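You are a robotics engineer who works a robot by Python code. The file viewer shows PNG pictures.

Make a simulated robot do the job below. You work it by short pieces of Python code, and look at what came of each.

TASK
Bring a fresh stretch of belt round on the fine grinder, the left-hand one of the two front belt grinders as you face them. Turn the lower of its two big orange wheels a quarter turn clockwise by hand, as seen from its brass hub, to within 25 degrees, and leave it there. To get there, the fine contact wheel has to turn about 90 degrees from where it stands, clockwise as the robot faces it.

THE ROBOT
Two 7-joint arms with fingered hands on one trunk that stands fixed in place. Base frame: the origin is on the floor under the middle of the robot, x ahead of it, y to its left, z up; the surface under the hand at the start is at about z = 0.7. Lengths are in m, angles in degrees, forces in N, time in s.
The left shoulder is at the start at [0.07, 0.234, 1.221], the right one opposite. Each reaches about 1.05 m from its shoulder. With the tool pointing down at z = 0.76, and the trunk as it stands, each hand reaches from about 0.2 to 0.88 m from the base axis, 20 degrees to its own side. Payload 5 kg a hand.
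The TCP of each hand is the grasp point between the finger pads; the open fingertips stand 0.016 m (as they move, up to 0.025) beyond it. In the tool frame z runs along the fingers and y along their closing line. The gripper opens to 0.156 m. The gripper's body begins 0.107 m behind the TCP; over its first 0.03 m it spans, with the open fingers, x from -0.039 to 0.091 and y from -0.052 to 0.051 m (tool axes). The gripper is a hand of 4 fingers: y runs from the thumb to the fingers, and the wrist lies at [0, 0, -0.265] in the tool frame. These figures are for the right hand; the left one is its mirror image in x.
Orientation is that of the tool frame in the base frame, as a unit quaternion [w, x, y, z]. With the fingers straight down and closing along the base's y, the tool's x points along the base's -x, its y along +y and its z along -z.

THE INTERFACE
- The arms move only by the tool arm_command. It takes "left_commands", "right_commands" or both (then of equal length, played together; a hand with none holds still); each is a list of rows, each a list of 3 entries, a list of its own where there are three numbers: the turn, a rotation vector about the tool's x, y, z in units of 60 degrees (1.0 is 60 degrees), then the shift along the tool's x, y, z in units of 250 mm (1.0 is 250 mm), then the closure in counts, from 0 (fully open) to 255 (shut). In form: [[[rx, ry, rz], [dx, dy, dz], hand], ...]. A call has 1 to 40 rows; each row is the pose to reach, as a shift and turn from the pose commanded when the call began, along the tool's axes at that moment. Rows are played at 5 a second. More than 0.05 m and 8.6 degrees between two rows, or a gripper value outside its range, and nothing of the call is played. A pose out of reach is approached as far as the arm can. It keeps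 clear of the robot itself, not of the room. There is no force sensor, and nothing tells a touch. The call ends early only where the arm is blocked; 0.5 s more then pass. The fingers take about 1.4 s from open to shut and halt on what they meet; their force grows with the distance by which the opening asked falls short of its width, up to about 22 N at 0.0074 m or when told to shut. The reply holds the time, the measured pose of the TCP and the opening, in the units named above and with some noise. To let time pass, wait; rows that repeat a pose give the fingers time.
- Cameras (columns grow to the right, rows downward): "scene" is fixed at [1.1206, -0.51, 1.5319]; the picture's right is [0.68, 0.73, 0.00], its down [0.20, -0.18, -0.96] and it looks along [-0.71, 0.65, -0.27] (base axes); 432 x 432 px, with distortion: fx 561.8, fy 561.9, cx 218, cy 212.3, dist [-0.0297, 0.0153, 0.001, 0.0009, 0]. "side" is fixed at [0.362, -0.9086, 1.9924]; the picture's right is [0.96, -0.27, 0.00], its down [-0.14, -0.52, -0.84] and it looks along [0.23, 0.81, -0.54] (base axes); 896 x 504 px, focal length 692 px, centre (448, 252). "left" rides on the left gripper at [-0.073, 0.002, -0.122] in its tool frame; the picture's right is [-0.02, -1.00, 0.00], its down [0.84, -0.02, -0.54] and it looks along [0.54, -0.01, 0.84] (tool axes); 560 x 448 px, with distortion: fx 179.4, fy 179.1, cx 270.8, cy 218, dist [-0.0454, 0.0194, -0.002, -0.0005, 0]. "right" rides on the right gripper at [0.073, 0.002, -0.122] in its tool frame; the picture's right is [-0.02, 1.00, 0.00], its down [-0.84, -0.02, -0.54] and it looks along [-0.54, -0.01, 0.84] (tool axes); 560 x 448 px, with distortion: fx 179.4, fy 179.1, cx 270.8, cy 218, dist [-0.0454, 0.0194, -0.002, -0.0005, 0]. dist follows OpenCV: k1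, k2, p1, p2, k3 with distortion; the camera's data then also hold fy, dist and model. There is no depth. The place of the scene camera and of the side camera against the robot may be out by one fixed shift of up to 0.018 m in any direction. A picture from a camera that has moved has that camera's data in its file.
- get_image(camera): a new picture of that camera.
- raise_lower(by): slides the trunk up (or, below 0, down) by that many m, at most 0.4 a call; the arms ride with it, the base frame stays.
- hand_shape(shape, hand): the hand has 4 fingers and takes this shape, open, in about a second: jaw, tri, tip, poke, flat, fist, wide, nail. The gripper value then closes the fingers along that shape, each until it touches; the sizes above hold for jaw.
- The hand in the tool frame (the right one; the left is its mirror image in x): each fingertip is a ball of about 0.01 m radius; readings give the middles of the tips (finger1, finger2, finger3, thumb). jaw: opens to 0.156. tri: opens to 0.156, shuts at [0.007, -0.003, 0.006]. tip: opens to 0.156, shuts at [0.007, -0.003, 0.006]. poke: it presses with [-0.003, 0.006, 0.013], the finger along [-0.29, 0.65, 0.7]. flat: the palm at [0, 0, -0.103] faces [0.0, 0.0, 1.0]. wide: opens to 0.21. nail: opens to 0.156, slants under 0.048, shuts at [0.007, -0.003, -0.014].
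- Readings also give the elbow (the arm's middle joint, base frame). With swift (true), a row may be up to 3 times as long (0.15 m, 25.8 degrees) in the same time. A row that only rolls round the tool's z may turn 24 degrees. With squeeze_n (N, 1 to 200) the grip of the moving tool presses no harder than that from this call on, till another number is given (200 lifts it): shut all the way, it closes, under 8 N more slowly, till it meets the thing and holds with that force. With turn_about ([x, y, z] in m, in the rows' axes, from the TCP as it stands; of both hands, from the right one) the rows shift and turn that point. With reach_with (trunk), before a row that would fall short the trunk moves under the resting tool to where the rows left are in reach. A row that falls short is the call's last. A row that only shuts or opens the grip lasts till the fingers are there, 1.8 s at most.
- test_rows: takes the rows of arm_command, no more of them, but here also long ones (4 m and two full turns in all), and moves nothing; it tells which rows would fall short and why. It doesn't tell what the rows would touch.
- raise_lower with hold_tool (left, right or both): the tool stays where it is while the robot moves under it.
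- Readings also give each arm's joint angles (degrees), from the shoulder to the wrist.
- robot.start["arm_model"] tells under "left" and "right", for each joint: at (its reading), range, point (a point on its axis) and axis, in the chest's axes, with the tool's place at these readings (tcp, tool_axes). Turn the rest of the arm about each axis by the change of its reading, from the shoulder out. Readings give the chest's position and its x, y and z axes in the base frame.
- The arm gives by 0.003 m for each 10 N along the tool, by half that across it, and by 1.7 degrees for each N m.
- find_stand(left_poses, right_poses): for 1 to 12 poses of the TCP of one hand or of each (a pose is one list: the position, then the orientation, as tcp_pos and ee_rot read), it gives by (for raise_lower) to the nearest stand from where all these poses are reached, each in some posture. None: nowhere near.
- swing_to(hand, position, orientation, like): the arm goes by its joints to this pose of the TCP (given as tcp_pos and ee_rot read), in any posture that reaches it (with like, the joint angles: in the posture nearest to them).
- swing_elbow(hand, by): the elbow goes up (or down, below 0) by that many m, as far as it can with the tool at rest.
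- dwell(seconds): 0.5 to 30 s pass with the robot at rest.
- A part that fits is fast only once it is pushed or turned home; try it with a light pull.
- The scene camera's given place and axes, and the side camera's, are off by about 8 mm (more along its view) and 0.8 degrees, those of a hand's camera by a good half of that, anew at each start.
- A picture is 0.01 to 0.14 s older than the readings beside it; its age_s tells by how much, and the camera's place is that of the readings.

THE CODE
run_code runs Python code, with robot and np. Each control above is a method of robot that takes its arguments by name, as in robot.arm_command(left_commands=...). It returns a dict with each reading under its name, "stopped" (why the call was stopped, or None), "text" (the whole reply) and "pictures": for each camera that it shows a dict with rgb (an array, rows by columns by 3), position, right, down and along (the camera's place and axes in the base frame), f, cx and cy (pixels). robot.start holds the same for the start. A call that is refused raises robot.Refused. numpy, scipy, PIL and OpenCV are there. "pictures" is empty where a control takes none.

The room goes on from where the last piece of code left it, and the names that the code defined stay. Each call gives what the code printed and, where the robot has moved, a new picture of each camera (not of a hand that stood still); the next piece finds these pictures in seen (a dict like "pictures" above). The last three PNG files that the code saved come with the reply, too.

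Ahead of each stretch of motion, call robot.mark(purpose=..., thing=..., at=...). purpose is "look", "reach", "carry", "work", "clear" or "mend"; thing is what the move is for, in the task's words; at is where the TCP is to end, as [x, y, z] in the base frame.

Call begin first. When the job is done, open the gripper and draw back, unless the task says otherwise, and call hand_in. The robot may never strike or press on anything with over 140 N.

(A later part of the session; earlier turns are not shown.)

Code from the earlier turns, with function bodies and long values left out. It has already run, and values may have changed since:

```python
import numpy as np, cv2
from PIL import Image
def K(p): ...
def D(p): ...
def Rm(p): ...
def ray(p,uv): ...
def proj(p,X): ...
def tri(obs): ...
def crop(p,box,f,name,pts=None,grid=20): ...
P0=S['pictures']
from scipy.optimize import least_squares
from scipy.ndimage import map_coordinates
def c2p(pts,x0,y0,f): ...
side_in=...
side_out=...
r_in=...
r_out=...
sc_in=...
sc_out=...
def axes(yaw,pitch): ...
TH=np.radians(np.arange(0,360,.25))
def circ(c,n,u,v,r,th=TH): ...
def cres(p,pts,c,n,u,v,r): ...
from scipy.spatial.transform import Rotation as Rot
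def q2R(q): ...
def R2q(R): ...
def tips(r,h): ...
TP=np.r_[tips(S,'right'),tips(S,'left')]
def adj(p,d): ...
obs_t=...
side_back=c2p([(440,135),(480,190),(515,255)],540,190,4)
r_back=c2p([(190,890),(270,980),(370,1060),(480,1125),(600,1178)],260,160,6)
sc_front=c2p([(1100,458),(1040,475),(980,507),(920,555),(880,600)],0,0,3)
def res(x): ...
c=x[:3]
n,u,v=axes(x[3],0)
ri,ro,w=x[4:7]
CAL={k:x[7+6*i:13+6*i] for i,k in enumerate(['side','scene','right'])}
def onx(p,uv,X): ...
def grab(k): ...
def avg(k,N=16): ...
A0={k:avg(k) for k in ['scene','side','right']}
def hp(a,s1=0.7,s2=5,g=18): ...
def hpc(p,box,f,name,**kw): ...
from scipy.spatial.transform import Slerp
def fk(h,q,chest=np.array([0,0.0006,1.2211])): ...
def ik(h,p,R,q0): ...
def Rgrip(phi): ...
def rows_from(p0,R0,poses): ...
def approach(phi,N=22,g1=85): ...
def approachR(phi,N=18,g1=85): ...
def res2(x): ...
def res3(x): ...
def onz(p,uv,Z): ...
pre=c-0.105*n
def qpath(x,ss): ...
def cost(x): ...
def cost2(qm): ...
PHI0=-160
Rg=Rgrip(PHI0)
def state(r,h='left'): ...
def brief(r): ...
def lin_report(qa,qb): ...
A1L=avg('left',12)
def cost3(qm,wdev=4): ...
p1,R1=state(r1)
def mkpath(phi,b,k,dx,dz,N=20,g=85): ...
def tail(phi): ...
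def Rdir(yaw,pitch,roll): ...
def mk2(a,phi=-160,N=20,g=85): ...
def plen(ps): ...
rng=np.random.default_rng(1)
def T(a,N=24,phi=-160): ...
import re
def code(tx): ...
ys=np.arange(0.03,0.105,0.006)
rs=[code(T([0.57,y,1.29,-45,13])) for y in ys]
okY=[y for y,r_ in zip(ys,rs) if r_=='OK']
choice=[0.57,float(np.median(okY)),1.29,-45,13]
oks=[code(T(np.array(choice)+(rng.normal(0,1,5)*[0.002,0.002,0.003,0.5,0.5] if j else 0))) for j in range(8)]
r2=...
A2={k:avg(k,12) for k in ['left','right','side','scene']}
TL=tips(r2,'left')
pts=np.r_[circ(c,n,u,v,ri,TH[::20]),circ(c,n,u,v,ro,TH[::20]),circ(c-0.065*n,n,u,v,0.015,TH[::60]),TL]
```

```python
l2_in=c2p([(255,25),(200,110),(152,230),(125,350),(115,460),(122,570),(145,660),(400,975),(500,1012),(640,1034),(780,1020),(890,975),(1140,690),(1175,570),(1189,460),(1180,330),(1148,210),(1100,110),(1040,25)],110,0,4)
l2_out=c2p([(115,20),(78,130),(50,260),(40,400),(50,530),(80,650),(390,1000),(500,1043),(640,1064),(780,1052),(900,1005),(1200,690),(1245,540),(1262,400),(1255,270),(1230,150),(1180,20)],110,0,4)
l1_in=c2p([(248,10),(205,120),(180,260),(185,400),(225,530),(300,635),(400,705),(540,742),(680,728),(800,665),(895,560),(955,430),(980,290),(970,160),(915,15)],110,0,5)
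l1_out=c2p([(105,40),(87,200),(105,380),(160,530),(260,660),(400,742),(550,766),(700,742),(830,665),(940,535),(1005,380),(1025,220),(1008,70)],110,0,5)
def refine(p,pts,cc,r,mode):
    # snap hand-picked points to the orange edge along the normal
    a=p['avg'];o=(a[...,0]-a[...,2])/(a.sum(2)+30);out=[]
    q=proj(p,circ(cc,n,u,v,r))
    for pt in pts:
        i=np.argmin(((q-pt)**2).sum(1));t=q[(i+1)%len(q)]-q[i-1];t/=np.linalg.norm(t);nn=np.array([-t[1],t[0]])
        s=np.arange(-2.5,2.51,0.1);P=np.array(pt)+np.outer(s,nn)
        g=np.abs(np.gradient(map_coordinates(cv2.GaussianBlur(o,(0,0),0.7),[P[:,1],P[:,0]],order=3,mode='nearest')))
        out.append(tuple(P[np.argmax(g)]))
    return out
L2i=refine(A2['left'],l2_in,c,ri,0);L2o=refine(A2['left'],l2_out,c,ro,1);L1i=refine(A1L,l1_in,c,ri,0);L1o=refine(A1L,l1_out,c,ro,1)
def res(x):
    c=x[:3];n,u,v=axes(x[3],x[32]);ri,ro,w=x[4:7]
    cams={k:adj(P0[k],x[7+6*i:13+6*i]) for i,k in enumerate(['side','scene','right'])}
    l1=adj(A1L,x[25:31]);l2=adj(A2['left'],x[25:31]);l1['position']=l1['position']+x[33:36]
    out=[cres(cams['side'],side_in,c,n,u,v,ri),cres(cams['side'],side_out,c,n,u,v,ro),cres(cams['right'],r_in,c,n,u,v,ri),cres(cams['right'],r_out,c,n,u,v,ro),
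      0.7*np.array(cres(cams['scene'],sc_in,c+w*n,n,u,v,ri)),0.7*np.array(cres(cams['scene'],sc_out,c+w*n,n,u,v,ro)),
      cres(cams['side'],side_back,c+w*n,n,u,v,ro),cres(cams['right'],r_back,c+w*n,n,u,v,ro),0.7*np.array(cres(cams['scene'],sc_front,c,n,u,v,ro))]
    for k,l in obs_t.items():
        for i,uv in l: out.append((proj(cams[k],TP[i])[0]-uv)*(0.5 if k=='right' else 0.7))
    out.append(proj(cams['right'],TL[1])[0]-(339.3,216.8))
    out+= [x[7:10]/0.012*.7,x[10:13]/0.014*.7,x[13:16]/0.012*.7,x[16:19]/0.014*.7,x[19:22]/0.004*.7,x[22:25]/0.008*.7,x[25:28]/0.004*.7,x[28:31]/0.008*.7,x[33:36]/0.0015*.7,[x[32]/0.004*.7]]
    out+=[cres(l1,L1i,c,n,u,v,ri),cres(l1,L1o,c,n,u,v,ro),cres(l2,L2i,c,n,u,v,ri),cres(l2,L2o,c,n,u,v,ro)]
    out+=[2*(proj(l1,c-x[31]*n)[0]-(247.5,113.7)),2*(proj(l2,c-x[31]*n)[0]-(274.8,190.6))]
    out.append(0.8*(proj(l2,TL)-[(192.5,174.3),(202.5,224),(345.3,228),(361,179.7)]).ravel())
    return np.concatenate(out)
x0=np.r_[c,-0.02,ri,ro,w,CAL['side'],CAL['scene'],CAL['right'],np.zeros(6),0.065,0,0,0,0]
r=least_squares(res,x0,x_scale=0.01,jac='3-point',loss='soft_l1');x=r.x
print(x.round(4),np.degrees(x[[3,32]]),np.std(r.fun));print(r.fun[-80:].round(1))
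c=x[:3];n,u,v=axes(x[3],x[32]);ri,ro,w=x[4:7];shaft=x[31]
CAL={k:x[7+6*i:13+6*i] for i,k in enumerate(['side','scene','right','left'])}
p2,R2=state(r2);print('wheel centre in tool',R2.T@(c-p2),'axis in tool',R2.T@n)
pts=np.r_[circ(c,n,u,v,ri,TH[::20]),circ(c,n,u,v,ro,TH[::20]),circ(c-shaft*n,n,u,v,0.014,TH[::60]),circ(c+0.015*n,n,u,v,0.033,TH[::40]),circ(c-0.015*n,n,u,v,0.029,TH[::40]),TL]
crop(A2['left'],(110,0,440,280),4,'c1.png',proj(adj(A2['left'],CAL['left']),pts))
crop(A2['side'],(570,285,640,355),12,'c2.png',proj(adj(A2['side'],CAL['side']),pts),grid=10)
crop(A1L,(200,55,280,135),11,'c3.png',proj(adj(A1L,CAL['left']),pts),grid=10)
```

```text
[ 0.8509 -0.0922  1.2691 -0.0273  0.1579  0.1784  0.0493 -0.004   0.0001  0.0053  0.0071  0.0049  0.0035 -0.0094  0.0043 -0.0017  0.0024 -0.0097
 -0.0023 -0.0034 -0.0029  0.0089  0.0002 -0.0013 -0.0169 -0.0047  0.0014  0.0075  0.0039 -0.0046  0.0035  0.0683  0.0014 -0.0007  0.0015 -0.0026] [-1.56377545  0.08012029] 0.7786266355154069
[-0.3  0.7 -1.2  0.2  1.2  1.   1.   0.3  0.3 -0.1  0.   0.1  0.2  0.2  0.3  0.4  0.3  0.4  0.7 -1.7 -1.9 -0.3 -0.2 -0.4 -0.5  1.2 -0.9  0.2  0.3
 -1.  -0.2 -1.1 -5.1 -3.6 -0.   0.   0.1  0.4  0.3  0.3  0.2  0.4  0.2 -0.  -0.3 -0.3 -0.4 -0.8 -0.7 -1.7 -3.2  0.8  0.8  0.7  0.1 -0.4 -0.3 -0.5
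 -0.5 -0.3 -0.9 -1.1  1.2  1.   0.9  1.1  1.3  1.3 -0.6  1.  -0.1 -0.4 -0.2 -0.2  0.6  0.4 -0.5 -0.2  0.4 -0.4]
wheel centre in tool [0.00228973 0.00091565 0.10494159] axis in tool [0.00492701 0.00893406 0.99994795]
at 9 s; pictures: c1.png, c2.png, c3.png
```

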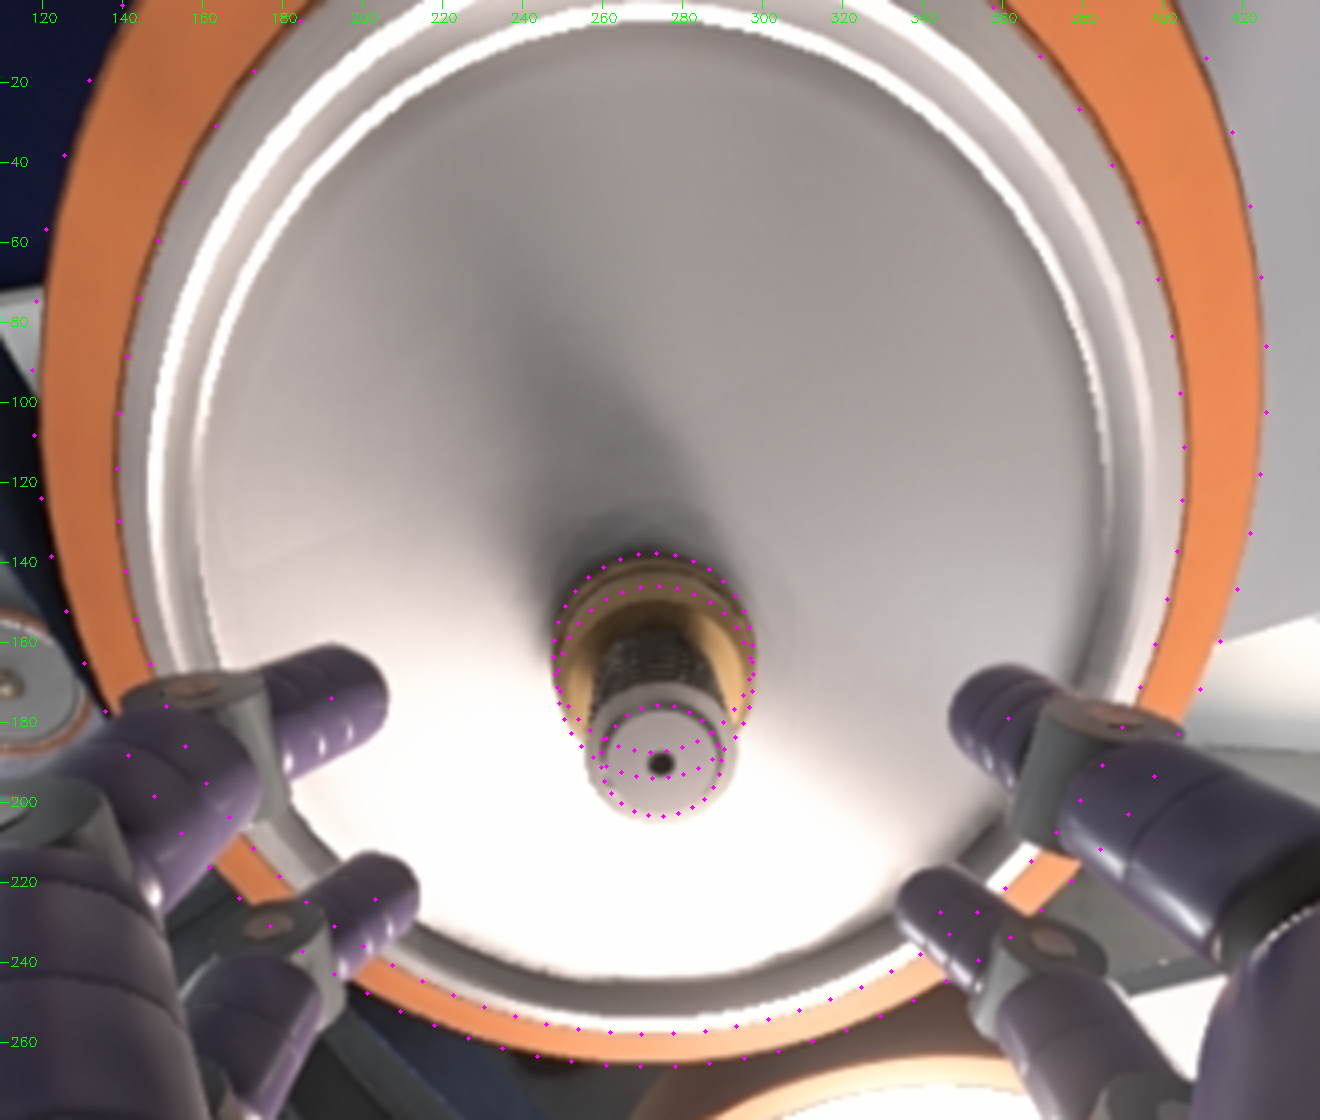

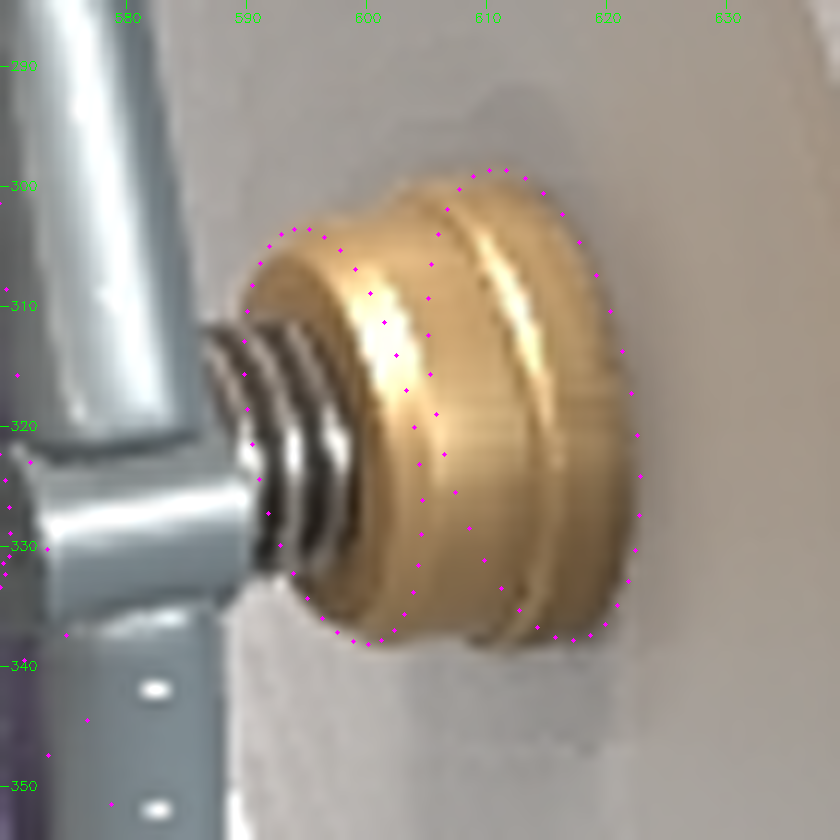

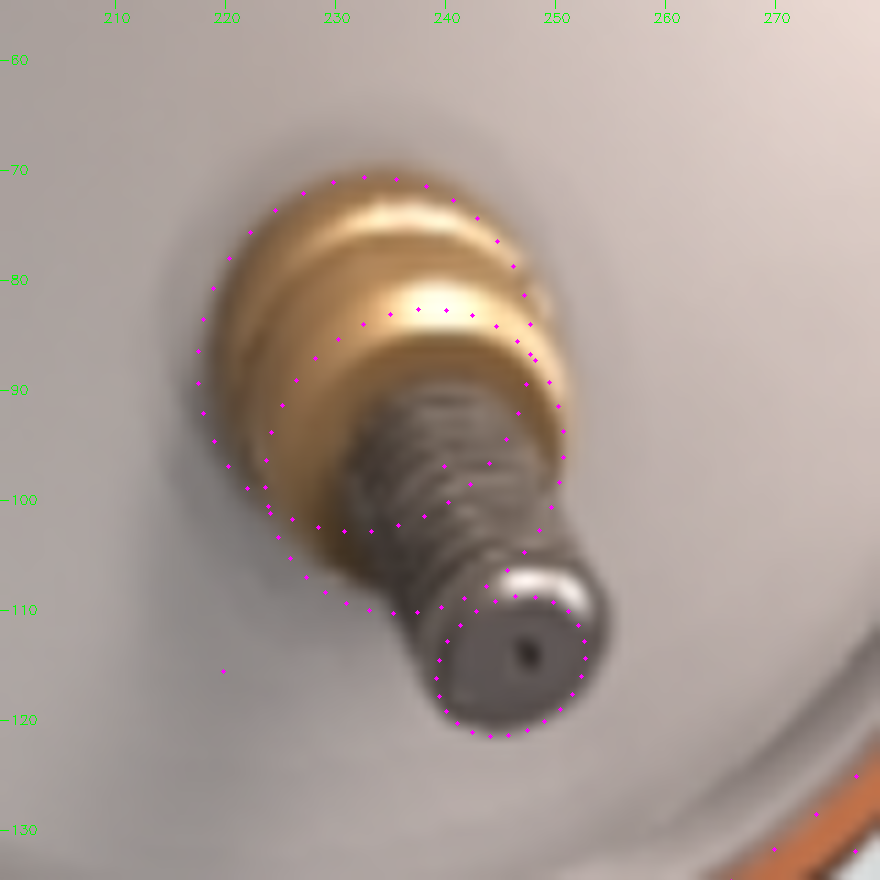

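```python
Rg=Rgrip(PHI0);pg=c-0.012*n
sl=Slerp([0,1],Rot.from_matrix([R2,Rg]));ps=[]
pa=c-0.105*n
for s,g in zip([0.15,0.38,0.62,0.81,0.93,1.0],[92,102,112,120,126,130]):
    k=min(1,s*2)
    ps.append((pa+(pg-pa)*s+(p2-pa)*(1-k),sl(k).as_matrix(),g))
ps.append((pg,Rg,255))
robot.mark(purpose='reach',thing="brass hub of the fine grinder's lower orange wheel",at=[float(x) for x in pg])
r3=robot.arm_command(left_commands=rows_from(p2,R2,ps));brief(r3);print('aim',pg,np.round(R2q(Rg),3))
def tipsw(r):
    T_=tips(r,'left')-c;return np.c_[T_@n,np.hypot(T_@u,T_@v),np.degrees(np.arctan2(T_@v,T_@u))].round(4)
print(tipsw(r3))
```

```text
{'stopped': None, 'time_s': 12.6, 'left_tcp_pos': [0.8382, -0.0925, 1.2704], 'left_ee_rot': [-0.113, 0.695, -0.134, 0.698], 'left_finger_gap': 0.0418, 'left_joint angles': [62.0, 6.5, -60.3, 86.8, -21.8, -66.7, -43.5], 'left_elbow': [0.3888, 0.2492, 1.0691], 'left_fingertips': [[-0.022, 0.0289, 0.0054], [0.0217, 0.0287, 0.0059], [0.0218, -0.0297, 0.0059], [-0.0228, -0.0307, 0.0054]], 'chest position': [0.0014, 0.0004, 1.2206]}
aim [ 0.83890252 -0.09182335  1.26910279] [-0.113  0.694 -0.132  0.698]
[[  -0.0074    0.0356 -124.6861]
 [  -0.0068    0.037   161.438 ]
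 [  -0.0067    0.0375   58.3773]
 [  -0.0072    0.0372  -14.9041]]
at 13 s; pictures: scene, left, side
```

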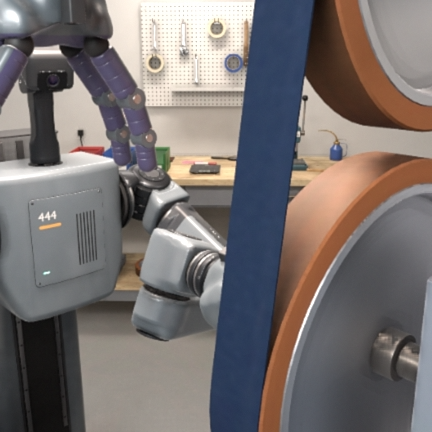

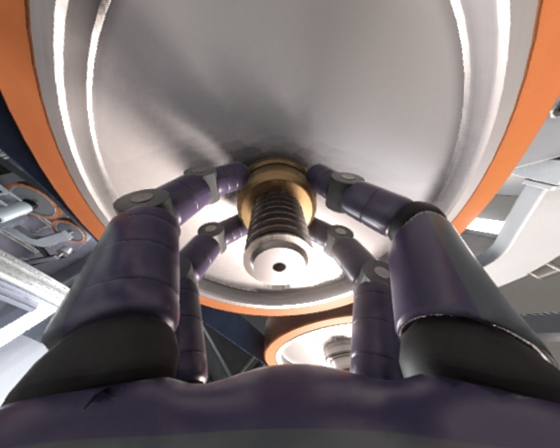

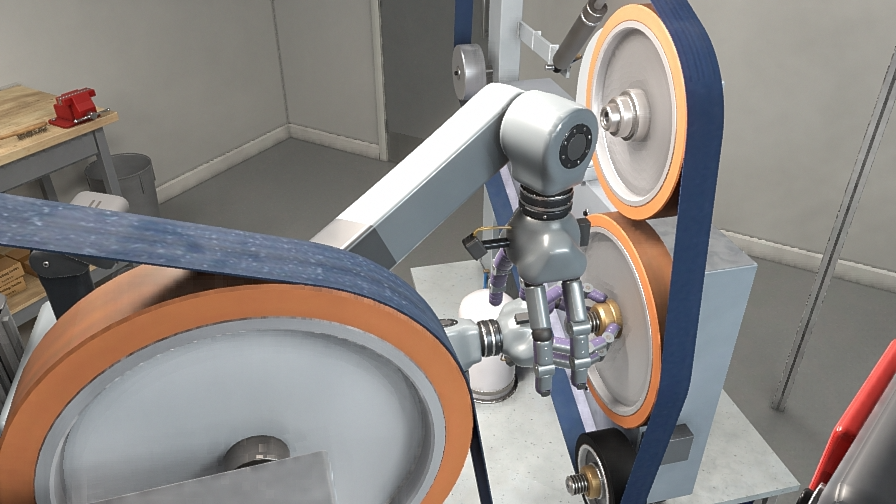

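```python
ANG=np.arange(-30,90,0.2)  # clockwise from the top, as seen from the hub
def unwrap(p,cal):
    q=adj(p,cal);ax=np.linspace(0.005,w-0.005,64)
    a=np.radians(ANG);dirs=np.outer(np.cos(a),v)-np.outer(np.sin(a),u)
    X=c+(ro+0.0005)*dirs[None]+ax[:,None,None]*n
    uv=proj(q,X.reshape(-1,3));y=p['avg'].mean(2)
    return map_coordinates(y,[uv[:,1],uv[:,0]],order=3,mode='nearest').reshape(len(ax),-1)
def band(U,s1=1.5,s2=10):
    L=np.log(U+5);B=cv2.GaussianBlur(L,(0,0),s1)-cv2.GaussianBlur(L,(0,0),s2)
    return B-cv2.GaussianBlur(B,(0,0),sigmaX=40,sigmaY=0.3)
def show(Us,name):
    rows=[]
    for U in Us: rows+= [U.clip(0,255),(128+band(U)*5000).clip(0,255)]
    im=cv2.resize(np.vstack(rows).astype(np.uint8),None,fx=2.5,fy=2.5);im=np.repeat(im[...,None],3,2)
    for a in range(-30,90,10): cv2.putText(im,str(a),(int((a+30)*5*2.5),14),0,0.5,(0,255,0),1)
    Image.fromarray(im).save(name)
A3={k:avg(k,24) for k in ['scene','side','left']}
U0=unwrap(A0['scene'],CAL['scene']);U3=unwrap(A3['scene'],CAL['scene'])
show([U0,U3,unwrap(A3['side'],CAL['side'])],'c1.png')
hpc(A3['left'],(0,0,560,448),2,'c2.png',g=25,s2=4)
```

```text
at 13 s; pictures: c1.png, c2.png
```

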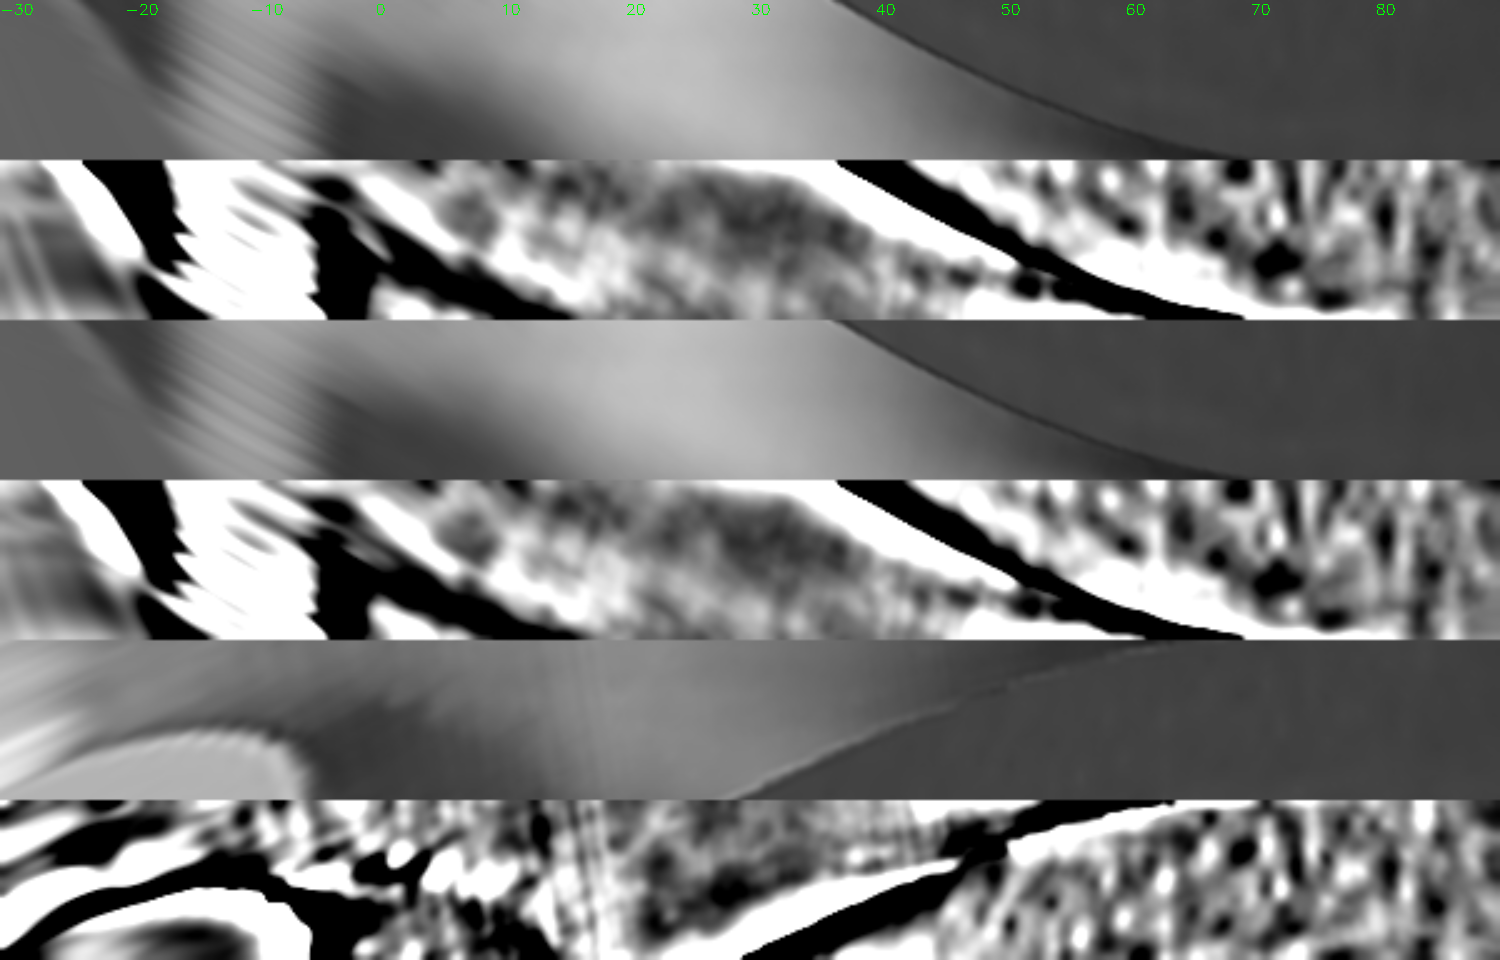

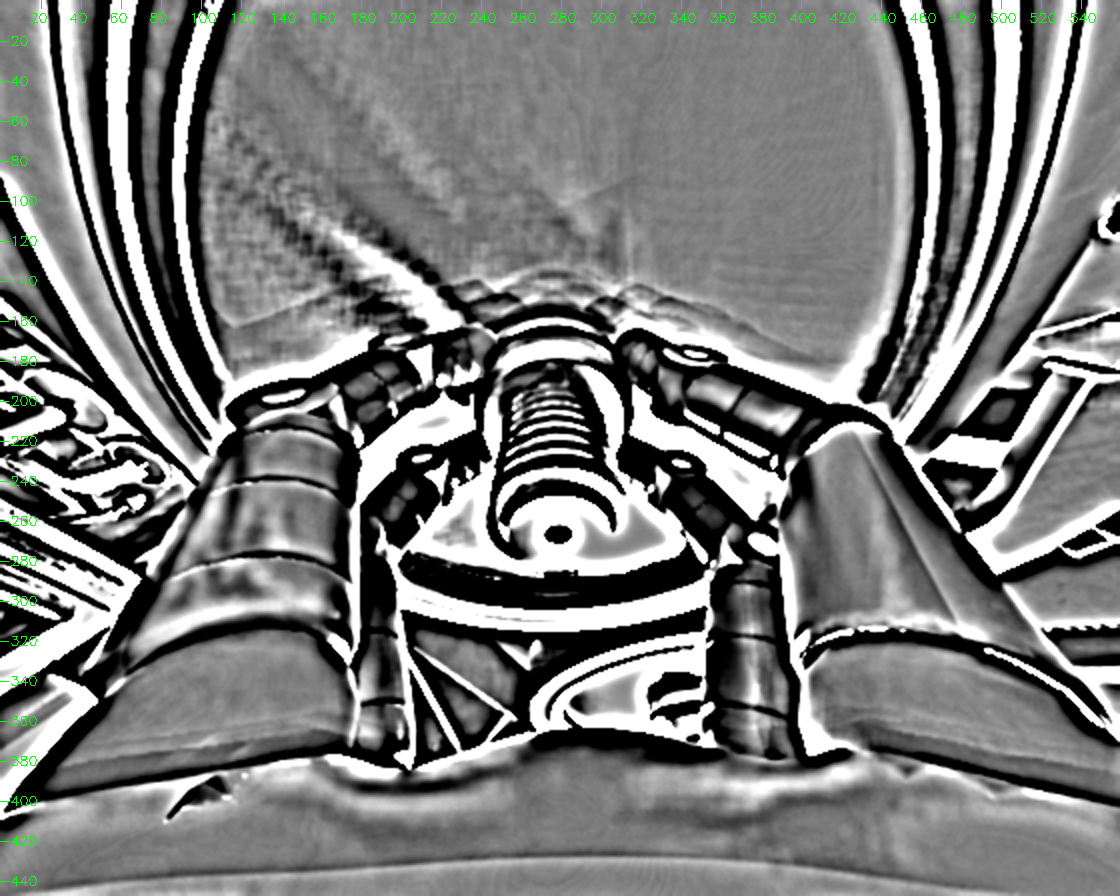

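```python
def roll(angs,g=255): return [[[0,0,a/60.],[0,0,0],g] for a in angs]
def handang(r):
    R=q2R(r['left_ee_rot']);return np.degrees(Rot.from_matrix(Rgrip(PHI0).T@R).as_rotvec()).round(2)
robot.mark(purpose='work',thing="lower orange wheel of the fine grinder, a quarter turn clockwise",at=[float(x) for x in pg])
r4=robot.arm_command(left_commands=roll([4,11,18]));brief(r4);print(handang(r3),handang(r4));print(tipsw(r4))
A4={k:avg(k,24) for k in ['scene','side','left']}
U4=unwrap(A4['scene'],CAL['scene'])
show([U3,U4],'c1.png')
d=(A4['scene']['avg']-A3['scene']['avg']).mean(2)
q=dict(A4['scene']);q['rgb']=np.repeat((128+30*cv2.GaussianBlur(d,(0,0),0.7)).clip(0,255).astype(np.uint8)[...,None],3,2);crop(q,(200,0,432,432),3,'c2.png')
```

```text
{'stopped': None, 'time_s': 13.5, 'left_tcp_pos': [0.8382, -0.093, 1.2706], 'left_ee_rot': [-0.216, 0.666, -0.236, 0.674], 'left_finger_gap': 0.0413, 'left_joint angles': [65.5, 8.9, -64.5, 87.1, -19.2, -67.9, -56.9], 'left_elbow': [0.3962, 0.26, 1.0869], 'left_fingertips': [[-0.022, 0.0289, 0.0054], [0.0217, 0.0287, 0.0059], [0.0213, -0.0291, 0.0062], [-0.0234, -0.0289, 0.0058]], 'chest position': [0.0013, 0.0003, 1.2206]}
[-0.19 -0.08  0.11] [-0.15  0.1  17.28]
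[[  -0.0073    0.0352 -107.9891]
 [  -0.0069    0.0372  177.8727]
 [  -0.0064    0.0372   75.9357]
 [  -0.0068    0.036     0.6159]]
at 14 s; pictures: scene, left, side, c1.png, c2.png
```

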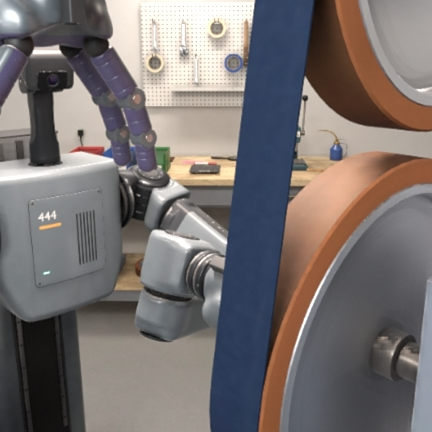

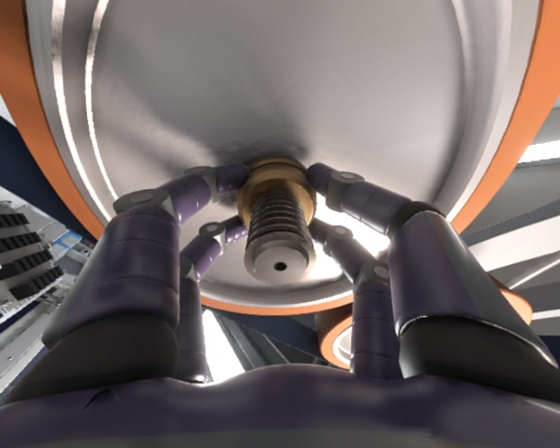

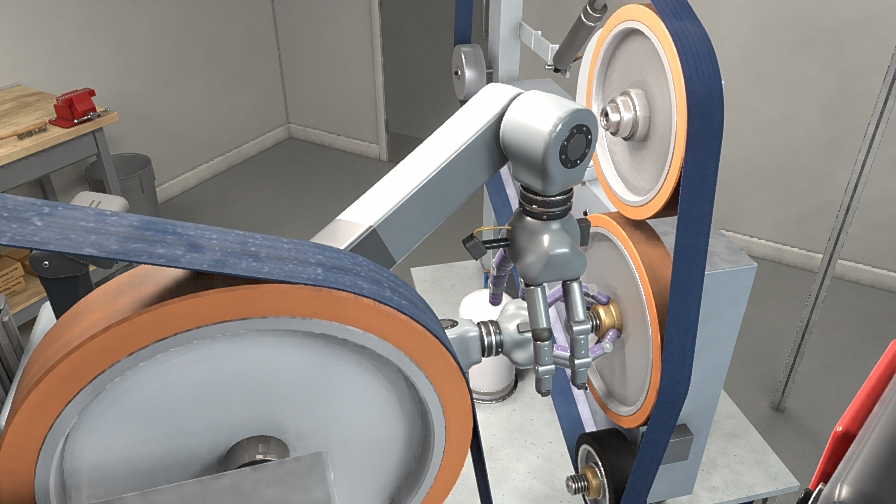

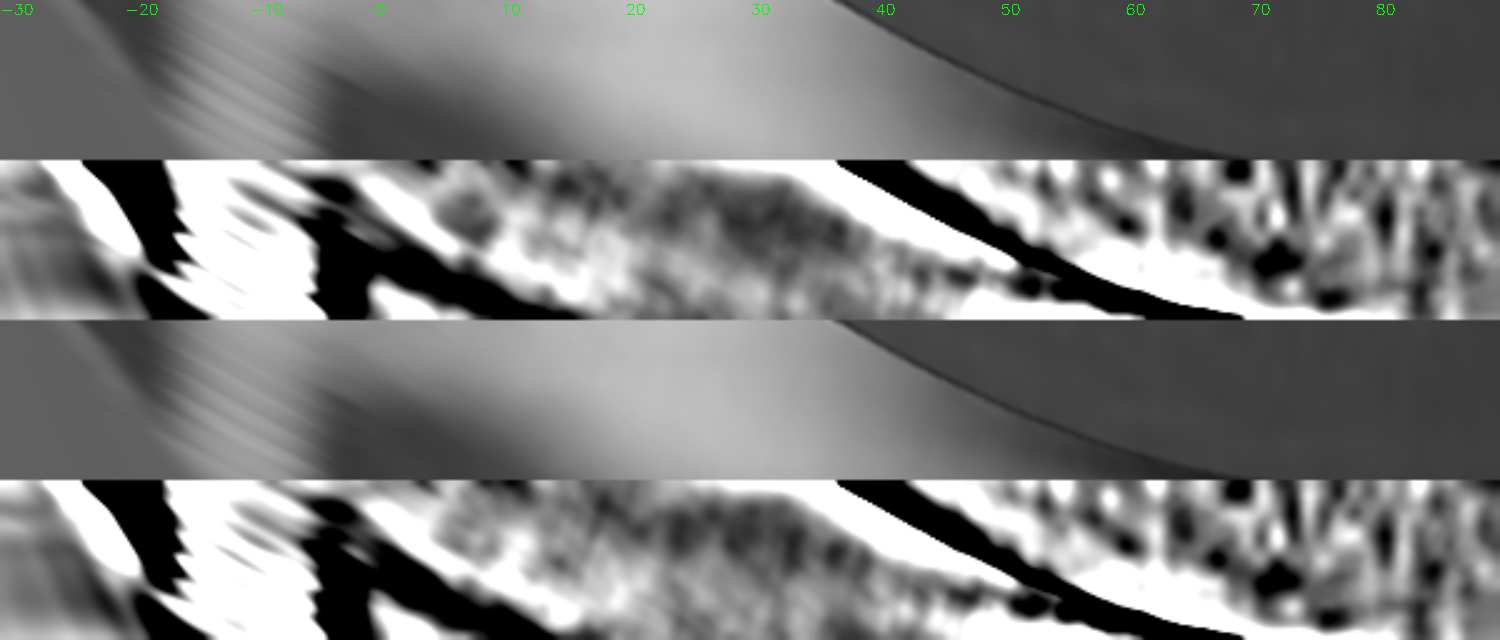

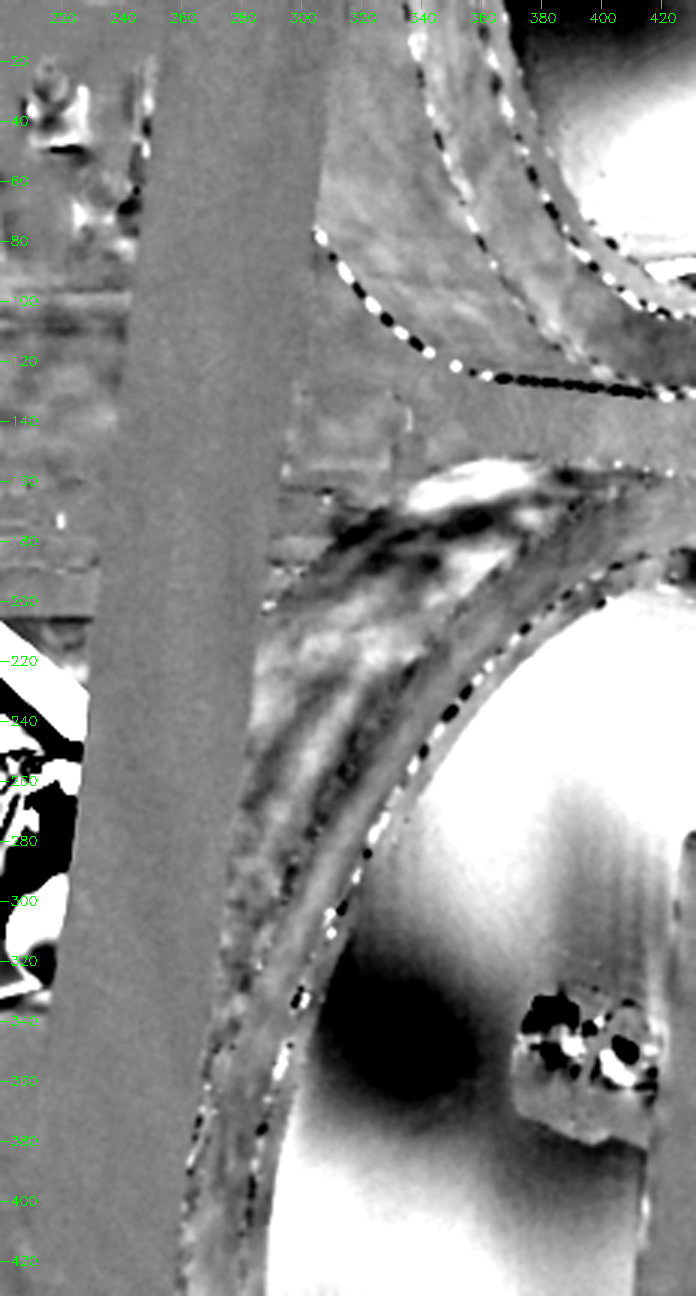

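```python
AX=np.linspace(0,1,64)[:,None];AG=ANG[None,:]
MASK=((AG>3+12*AX)&(AG<33+24*AX)).astype(np.float32)
def mband(U,M=MASK,s1=1.2,s2=4.5):
    L=np.log(U+5).astype(np.float64);yy,xx=np.nonzero(M);a=xx/100.;b=yy/64.;a=a-a.mean();b=b-.5
    A=np.stack([a**i*b**j for i in range(8) for j in range(6) if i+j<8],1)
    Rr=np.zeros_like(L);Rr[yy,xx]=L[yy,xx]-A@np.linalg.lstsq(A,L[yy,xx],rcond=None)[0]
    g=lambda s:cv2.GaussianBlur(Rr*M,(0,0),s)/(cv2.GaussianBlur(M.astype(float),(0,0),s)+1e-6)
    B=(g(s1)-g(s2))*M
    return B/np.sqrt(cv2.GaussianBlur(B*B,(0,0),10)/(cv2.GaussianBlur(M.astype(float),(0,0),10)+1e-6)+1e-7)*M
def xc(Ba,Bb,M=MASK,lags=range(-150,151)):
    out=[]
    for k in lags:
        m=np.roll(M,k,1)*M;a=np.roll(Ba,k,1)*m;b=Bb*m
        out.append((k*0.2,(a*b).sum()/np.sqrt((a*a).sum()*(b*b).sum()+1e-12),m.sum()))
    return np.array(out)
def peaks(o,k=5):
    z=o[:,1]*np.sqrt(o[:,2]/30);i=[j for j in range(1,len(o)-1) if z[j]>z[j-1] and z[j]>z[j+1]];i.sort(key=lambda j:-z[j]);return [(round(o[j,0],1),round(o[j,1],2),round(z[j],1)) for j in i[:k]]
B0,B3,B4=mband(U0),mband(U3),mband(U4)
print(np.array(peaks(xc(B0,B3))));print(np.array(peaks(xc(B3,B4))))
im=(128+50*np.vstack([B3,B4])[:,150:450]).clip(0,255).astype(np.uint8);Image.fromarray(cv2.resize(im,None,fx=4,fy=4)).save('c1.png')
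```

```text
[[  0.     0.94  18.4 ]
 [ 11.     0.25   4.  ]
 [-11.     0.24   4.  ]
 [-14.4    0.23   3.5 ]
 [ 14.4    0.22   3.3 ]]
[[  0.     0.63  12.4 ]
 [ 15.6    0.3    4.4 ]
 [ 11.     0.21   3.4 ]
 [-14.6    0.19   2.8 ]
 [ 19.2    0.21   2.8 ]]
at 14 s; pictures: c1.png
```

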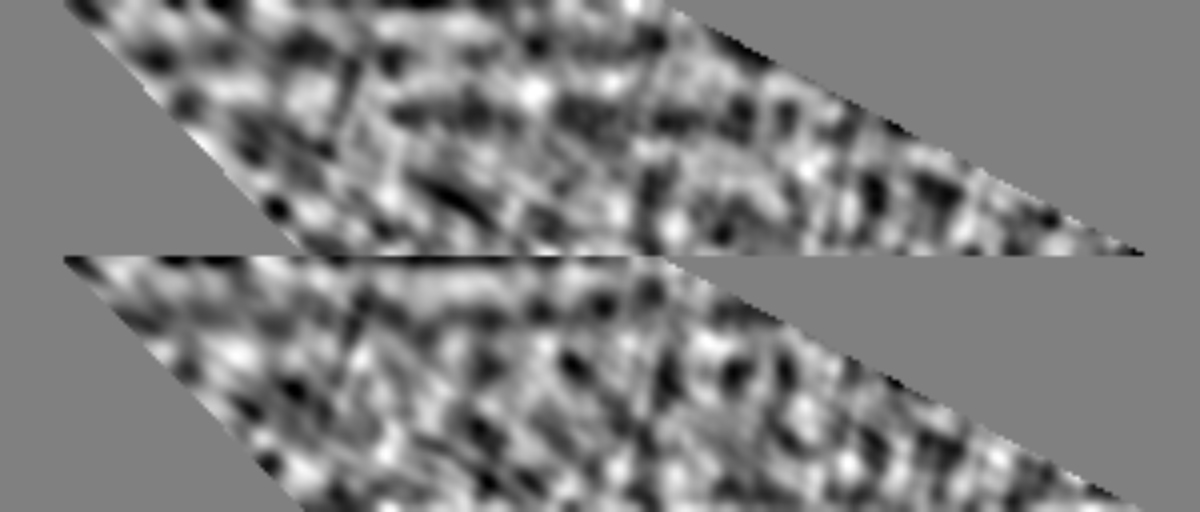

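```python
ANG2=np.arange(0,360,0.25)
def unwrap_face(p,cal,r0,r1_,dx=0.0,nr=24,key='avg'):
    q=adj(p,cal);rr_=np.linspace(r0,r1_,nr);a=np.radians(ANG2);dirs=np.outer(np.cos(a),v)-np.outer(np.sin(a),u)
    X=c+dx*n+rr_[:,None,None]*dirs[None];uv=proj(q,X.reshape(-1,3))
    cam=(X.reshape(-1,3)-q['position'])@Rm(q).T;ok=(cam[:,2]>0.02)&(np.hypot(cam[:,0],cam[:,1])/np.maximum(cam[:,2],1e-3)<2)
    H,W=p[key].shape[:2];ok&=(uv[:,0]>1)&(uv[:,0]<W-2)&(uv[:,1]>1)&(uv[:,1]<H-2);uv[~ok]=0
    im=np.stack([map_coordinates(p[key][...,i],[uv[:,1],uv[:,0]],order=1) for i in range(3)],1)*ok[:,None]
    return im.reshape(nr,-1,3)
def ringband(F,s1=1.5,s2=7):
    M=((F[...,0]>F[...,2]*1.7)&(F[...,0]>80)&(F[...,0]<253)).astype(np.uint8);M=cv2.erode(M,np.ones((5,13),np.uint8)).astype(float)
    L=np.log(F.sum(2)+5).astype(float)
    gx=lambda A,s:cv2.GaussianBlur(A*M,(0,0),sigmaX=s,sigmaY=1.0)/(cv2.GaussianBlur(M,(0,0),sigmaX=s,sigmaY=1.0)+1e-6)
    B=(gx(L,s1)-gx(L,s2))*M;B=(B-gx(B,s2*1.5))*M
    return B,M
Fs=[unwrap_face(A['left'],CAL['left'],0.160,0.176) for A in (A2,A3,A4)]
BM=[ringband(F) for F in Fs]
im=np.vstack([np.vstack([F.clip(0,255),np.repeat((128+B*30000).clip(0,255)[...,None],3,2)]) for F,(B,M) in zip(Fs,BM)]).astype(np.uint8)
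Image.fromarray(cv2.resize(im,None,fx=1.25,fy=3)).save('c1.png')
def xc2(a,b,lo=-120,hi=120):
    (Ba,Ma),(Bb,Mb)=a,b;out=[]
    Ba=Ba.clip(-.004,.004);Bb=Bb.clip(-.004,.004)
    for k in range(int(lo*4),int(hi*4)):
        m=np.roll(Ma,k,1)*Mb;x_=np.roll(Ba,k,1)*m;y_=Bb*m
        out.append((k*0.25,(x_*y_).sum()/np.sqrt((x_*x_).sum()*(y_*y_).sum()+1e-18),m.sum()))
    return np.array(out)
print(np.array(peaks(xc2(BM[0],BM[1]))));print(np.array(peaks(xc2(BM[1],BM[2]))));print(np.array(peaks(xc2(BM[0],BM[2]))))
Dd=B4-B3;o=xc(Dd,Dd);o[:,1]*=-1;print('diff autocorr',np.array(peaks(o)))
```

```text
[[ -0.2    0.27   4.2 ]
 [ 63.5    0.27   2.6 ]
 [ 69.     0.26   2.5 ]
 [-53.8    0.39   2.5 ]
 [ 52.2    0.24   2.3 ]]
[[16.8   0.17  2.7 ]
 [21.5   0.18  2.7 ]
 [11.5   0.15  2.3 ]
 [74.    0.42  2.  ]
 [ 6.2   0.14  2.  ]]
[[63.2   0.41  3.7 ]
 [16.5   0.21  3.2 ]
 [-7.5   0.15  2.3 ]
 [ 0.    0.13  2.1 ]
 [ 3.5   0.11  1.9 ]]
diff autocorr [[-16.     0.1    1.5 ]
 [ 16.     0.1    1.5 ]
 [-27.4    0.06   0.5 ]
 [ 27.4    0.06   0.5 ]
 [-24.8   -0.05  -0.5 ]]
at 14 s; pictures: c1.png
```

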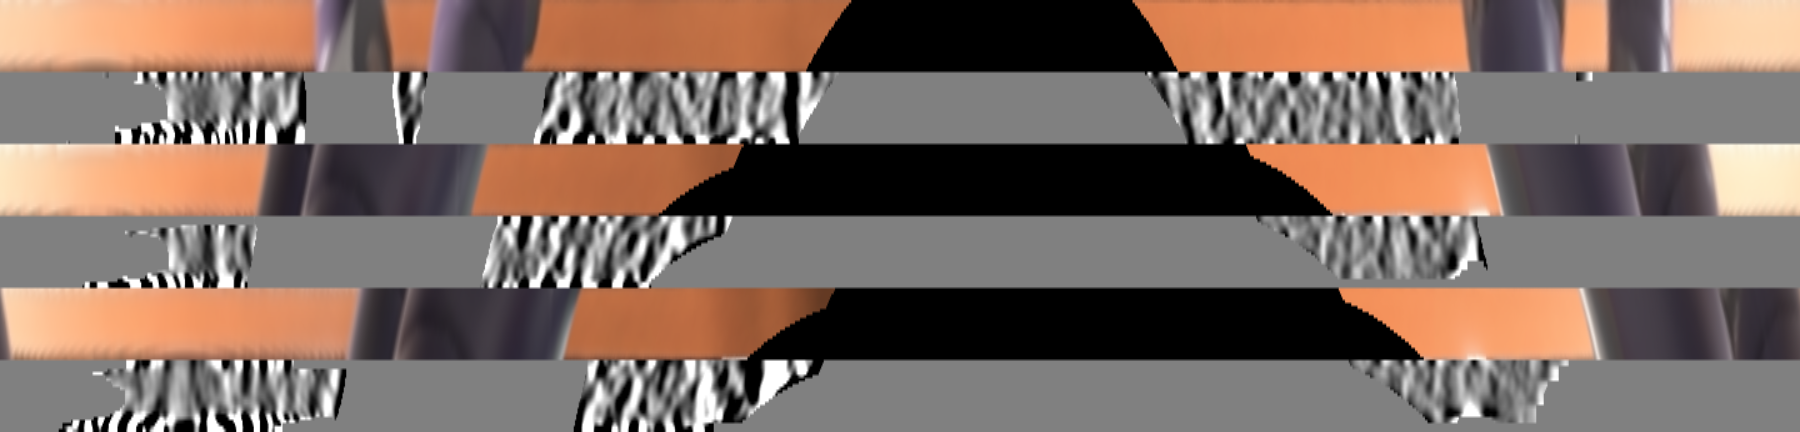

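```python
A4['left']=avg('left',60)
angs=[4,11,18,25,32,39,46,53,60,66,71,74]
print(robot.test_rows(left_commands=roll(angs))['text'].split('\n')[0])
robot.mark(purpose='work',thing="lower orange wheel of the fine grinder, a quarter turn clockwise",at=[float(x) for x in pg])
r5=robot.arm_command(left_commands=roll(angs));brief(r5);print(handang(r5));print(tipsw(r5));print(((tipsw(r5)-tipsw(r3))[:,2])%360)
A5={'scene':avg('scene',24),'side':avg('side',16),'left':avg('left',60)}
```

```text
every row is in reach
{'stopped': None, 'time_s': 17.6, 'left_tcp_pos': [0.8382, -0.0924, 1.27], 'left_ee_rot': [0.579, -0.387, 0.592, -0.405], 'left_finger_gap': 0.0416, 'left_joint angles': [82.6, 16.7, -84.2, 89.6, -5.8, -70.7, -115.7], 'left_elbow': [0.4111, 0.3034, 1.1803], 'left_fingertips': [[-0.022, 0.0289, 0.0054], [0.0227, 0.0281, 0.0061], [0.0214, -0.0297, 0.0052], [-0.0234, -0.0289, 0.0058]], 'chest position': [0.0006, -0.0007, 1.2218]}
[-0.25  0.18 91.85]
[[  -0.0072    0.0353  -30.1473]
 [  -0.0067    0.0355 -108.455 ]
 [  -0.0076    0.0376  146.9918]
 [  -0.0068    0.0379   74.1486]]
[94.5388 90.107  88.6145 89.0527]
at 18 s; pictures: scene, left, side
```

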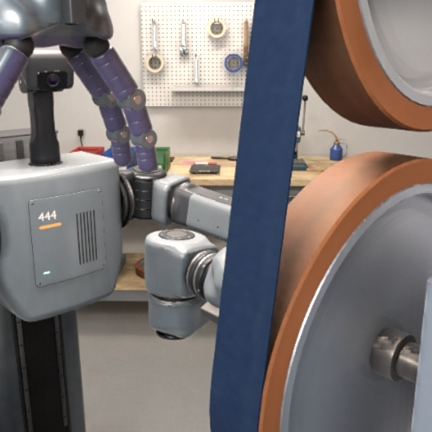

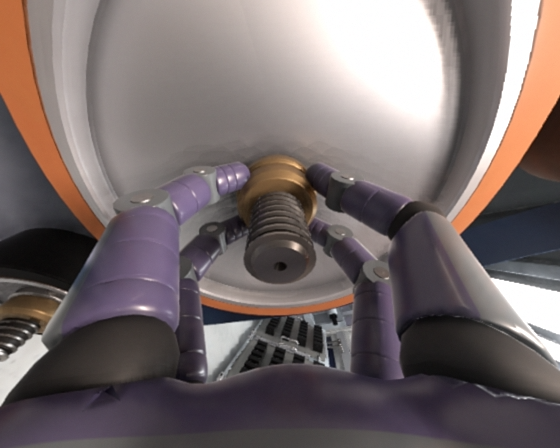

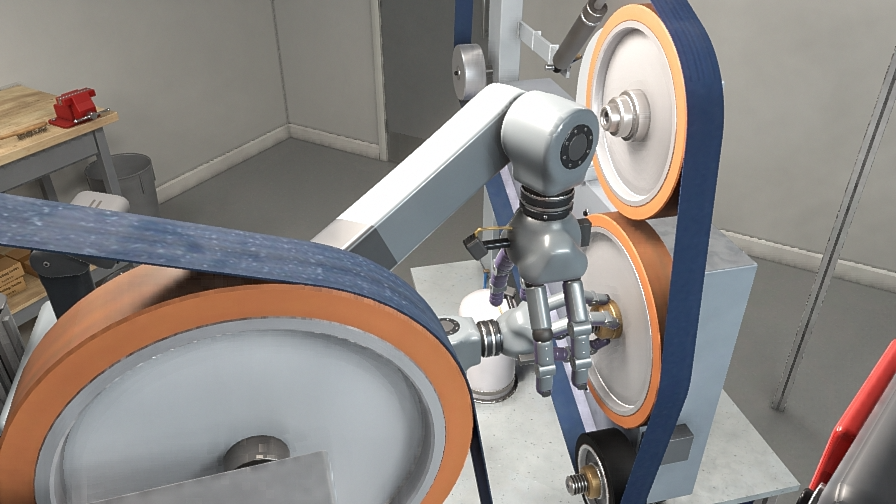

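```python
def ringband2(F,s1=1.5,s2=10,sy=1.3):
    M=((F[...,0]>F[...,2]*1.7)&(F[...,0]>60)&(F[...,0]<250)).astype(np.uint8);M=cv2.erode(M,np.ones((3,17),np.uint8)).astype(float)
    L=np.log(F.sum(2)+5).astype(float)
    gx=lambda A,s,sy=sy:cv2.GaussianBlur(A*M,(0,0),sigmaX=s,sigmaY=sy)/(cv2.GaussianBlur(M,(0,0),sigmaX=s,sigmaY=sy)+1e-6)
    B=(gx(L,s1)-gx(L,s2))*M
    for _ in range(2): B=(B-gx(B,s2))*M
    B=(B-0.7*(B.sum(0)/(M.sum(0)+1e-6)))*M
    B=B/np.sqrt(gx(B*B,12,6)+1e-8)*M*0.0015
    return B,M
names=['pre','grip','18','92']
Fs=[unwrap_face(A['left'],CAL['left'],0.161,0.1745) for A in (A2,A3,A4,A5)]
for fn in (ringband,ringband2):
    BM=[fn(F) for F in Fs]
    for i,j in ((0,1),(1,2),(0,2),(0,3),(1,3),(2,3)): print(fn.__name__,names[i],names[j],[tuple(map(float,p)) for p in peaks(xc2(BM[i],BM[j],-30,130),3)])
sh=[0,0,16,90]
im=np.vstack([np.roll(np.vstack([F.clip(0,255),np.repeat((128+B*30000).clip(0,255)[...,None],3,2)]),-s*4,1) for F,(B,M),s in zip(Fs,BM,sh)]).astype(np.uint8)
Image.fromarray(cv2.resize(im,None,fx=1.25,fy=3)).save('c1.png')
```

```text
ringband pre grip [(-0.2, 0.33, 5.3), (63.2, 0.3, 2.9), (123.5, 0.18, 2.2)]
ringband grip 18 [(12.0, 0.18, 3.0), (74.0, 0.53, 2.8), (6.8, 0.16, 2.5)]
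ringband pre 18 [(63.8, 0.41, 3.7), (16.5, 0.2, 3.3), (-7.8, 0.19, 3.0)]
ringband pre 92 [(88.5, 0.25, 4.0), (105.0, 0.24, 3.3), (83.2, 0.18, 3.0)]
ringband grip 92 [(89.0, 0.32, 5.4), (71.2, 0.2, 2.6), (84.5, 0.16, 2.6)]
ringband 18 92 [(-3.0, 0.27, 2.8), (19.2, 0.38, 2.7), (129.2, 0.48, 2.6)]
ringband2 pre grip [(0.0, 0.23, 3.5), (38.8, 0.32, 2.7), (69.8, 0.28, 2.5)]
ringband2 grip 18 [(16.5, 0.26, 3.8), (35.2, 0.33, 3.2), (26.2, 0.25, 3.0)]
ringband2 pre 18 [(16.5, 0.23, 3.2), (63.8, 0.41, 2.8), (-6.2, 0.13, 2.0)]
ringband2 pre 92 [(88.2, 0.42, 6.3), (105.2, 0.21, 2.6), (82.0, 0.15, 2.4)]
ringband2 grip 92 [(89.0, 0.33, 5.0), (24.5, 0.37, 2.7), (-25.5, 0.21, 2.6)]
ringband2 18 92 [(13.0, 0.45, 3.1), (128.8, 0.61, 2.9), (-11.5, 0.23, 2.7)]
at 18 s; pictures: c1.png
```

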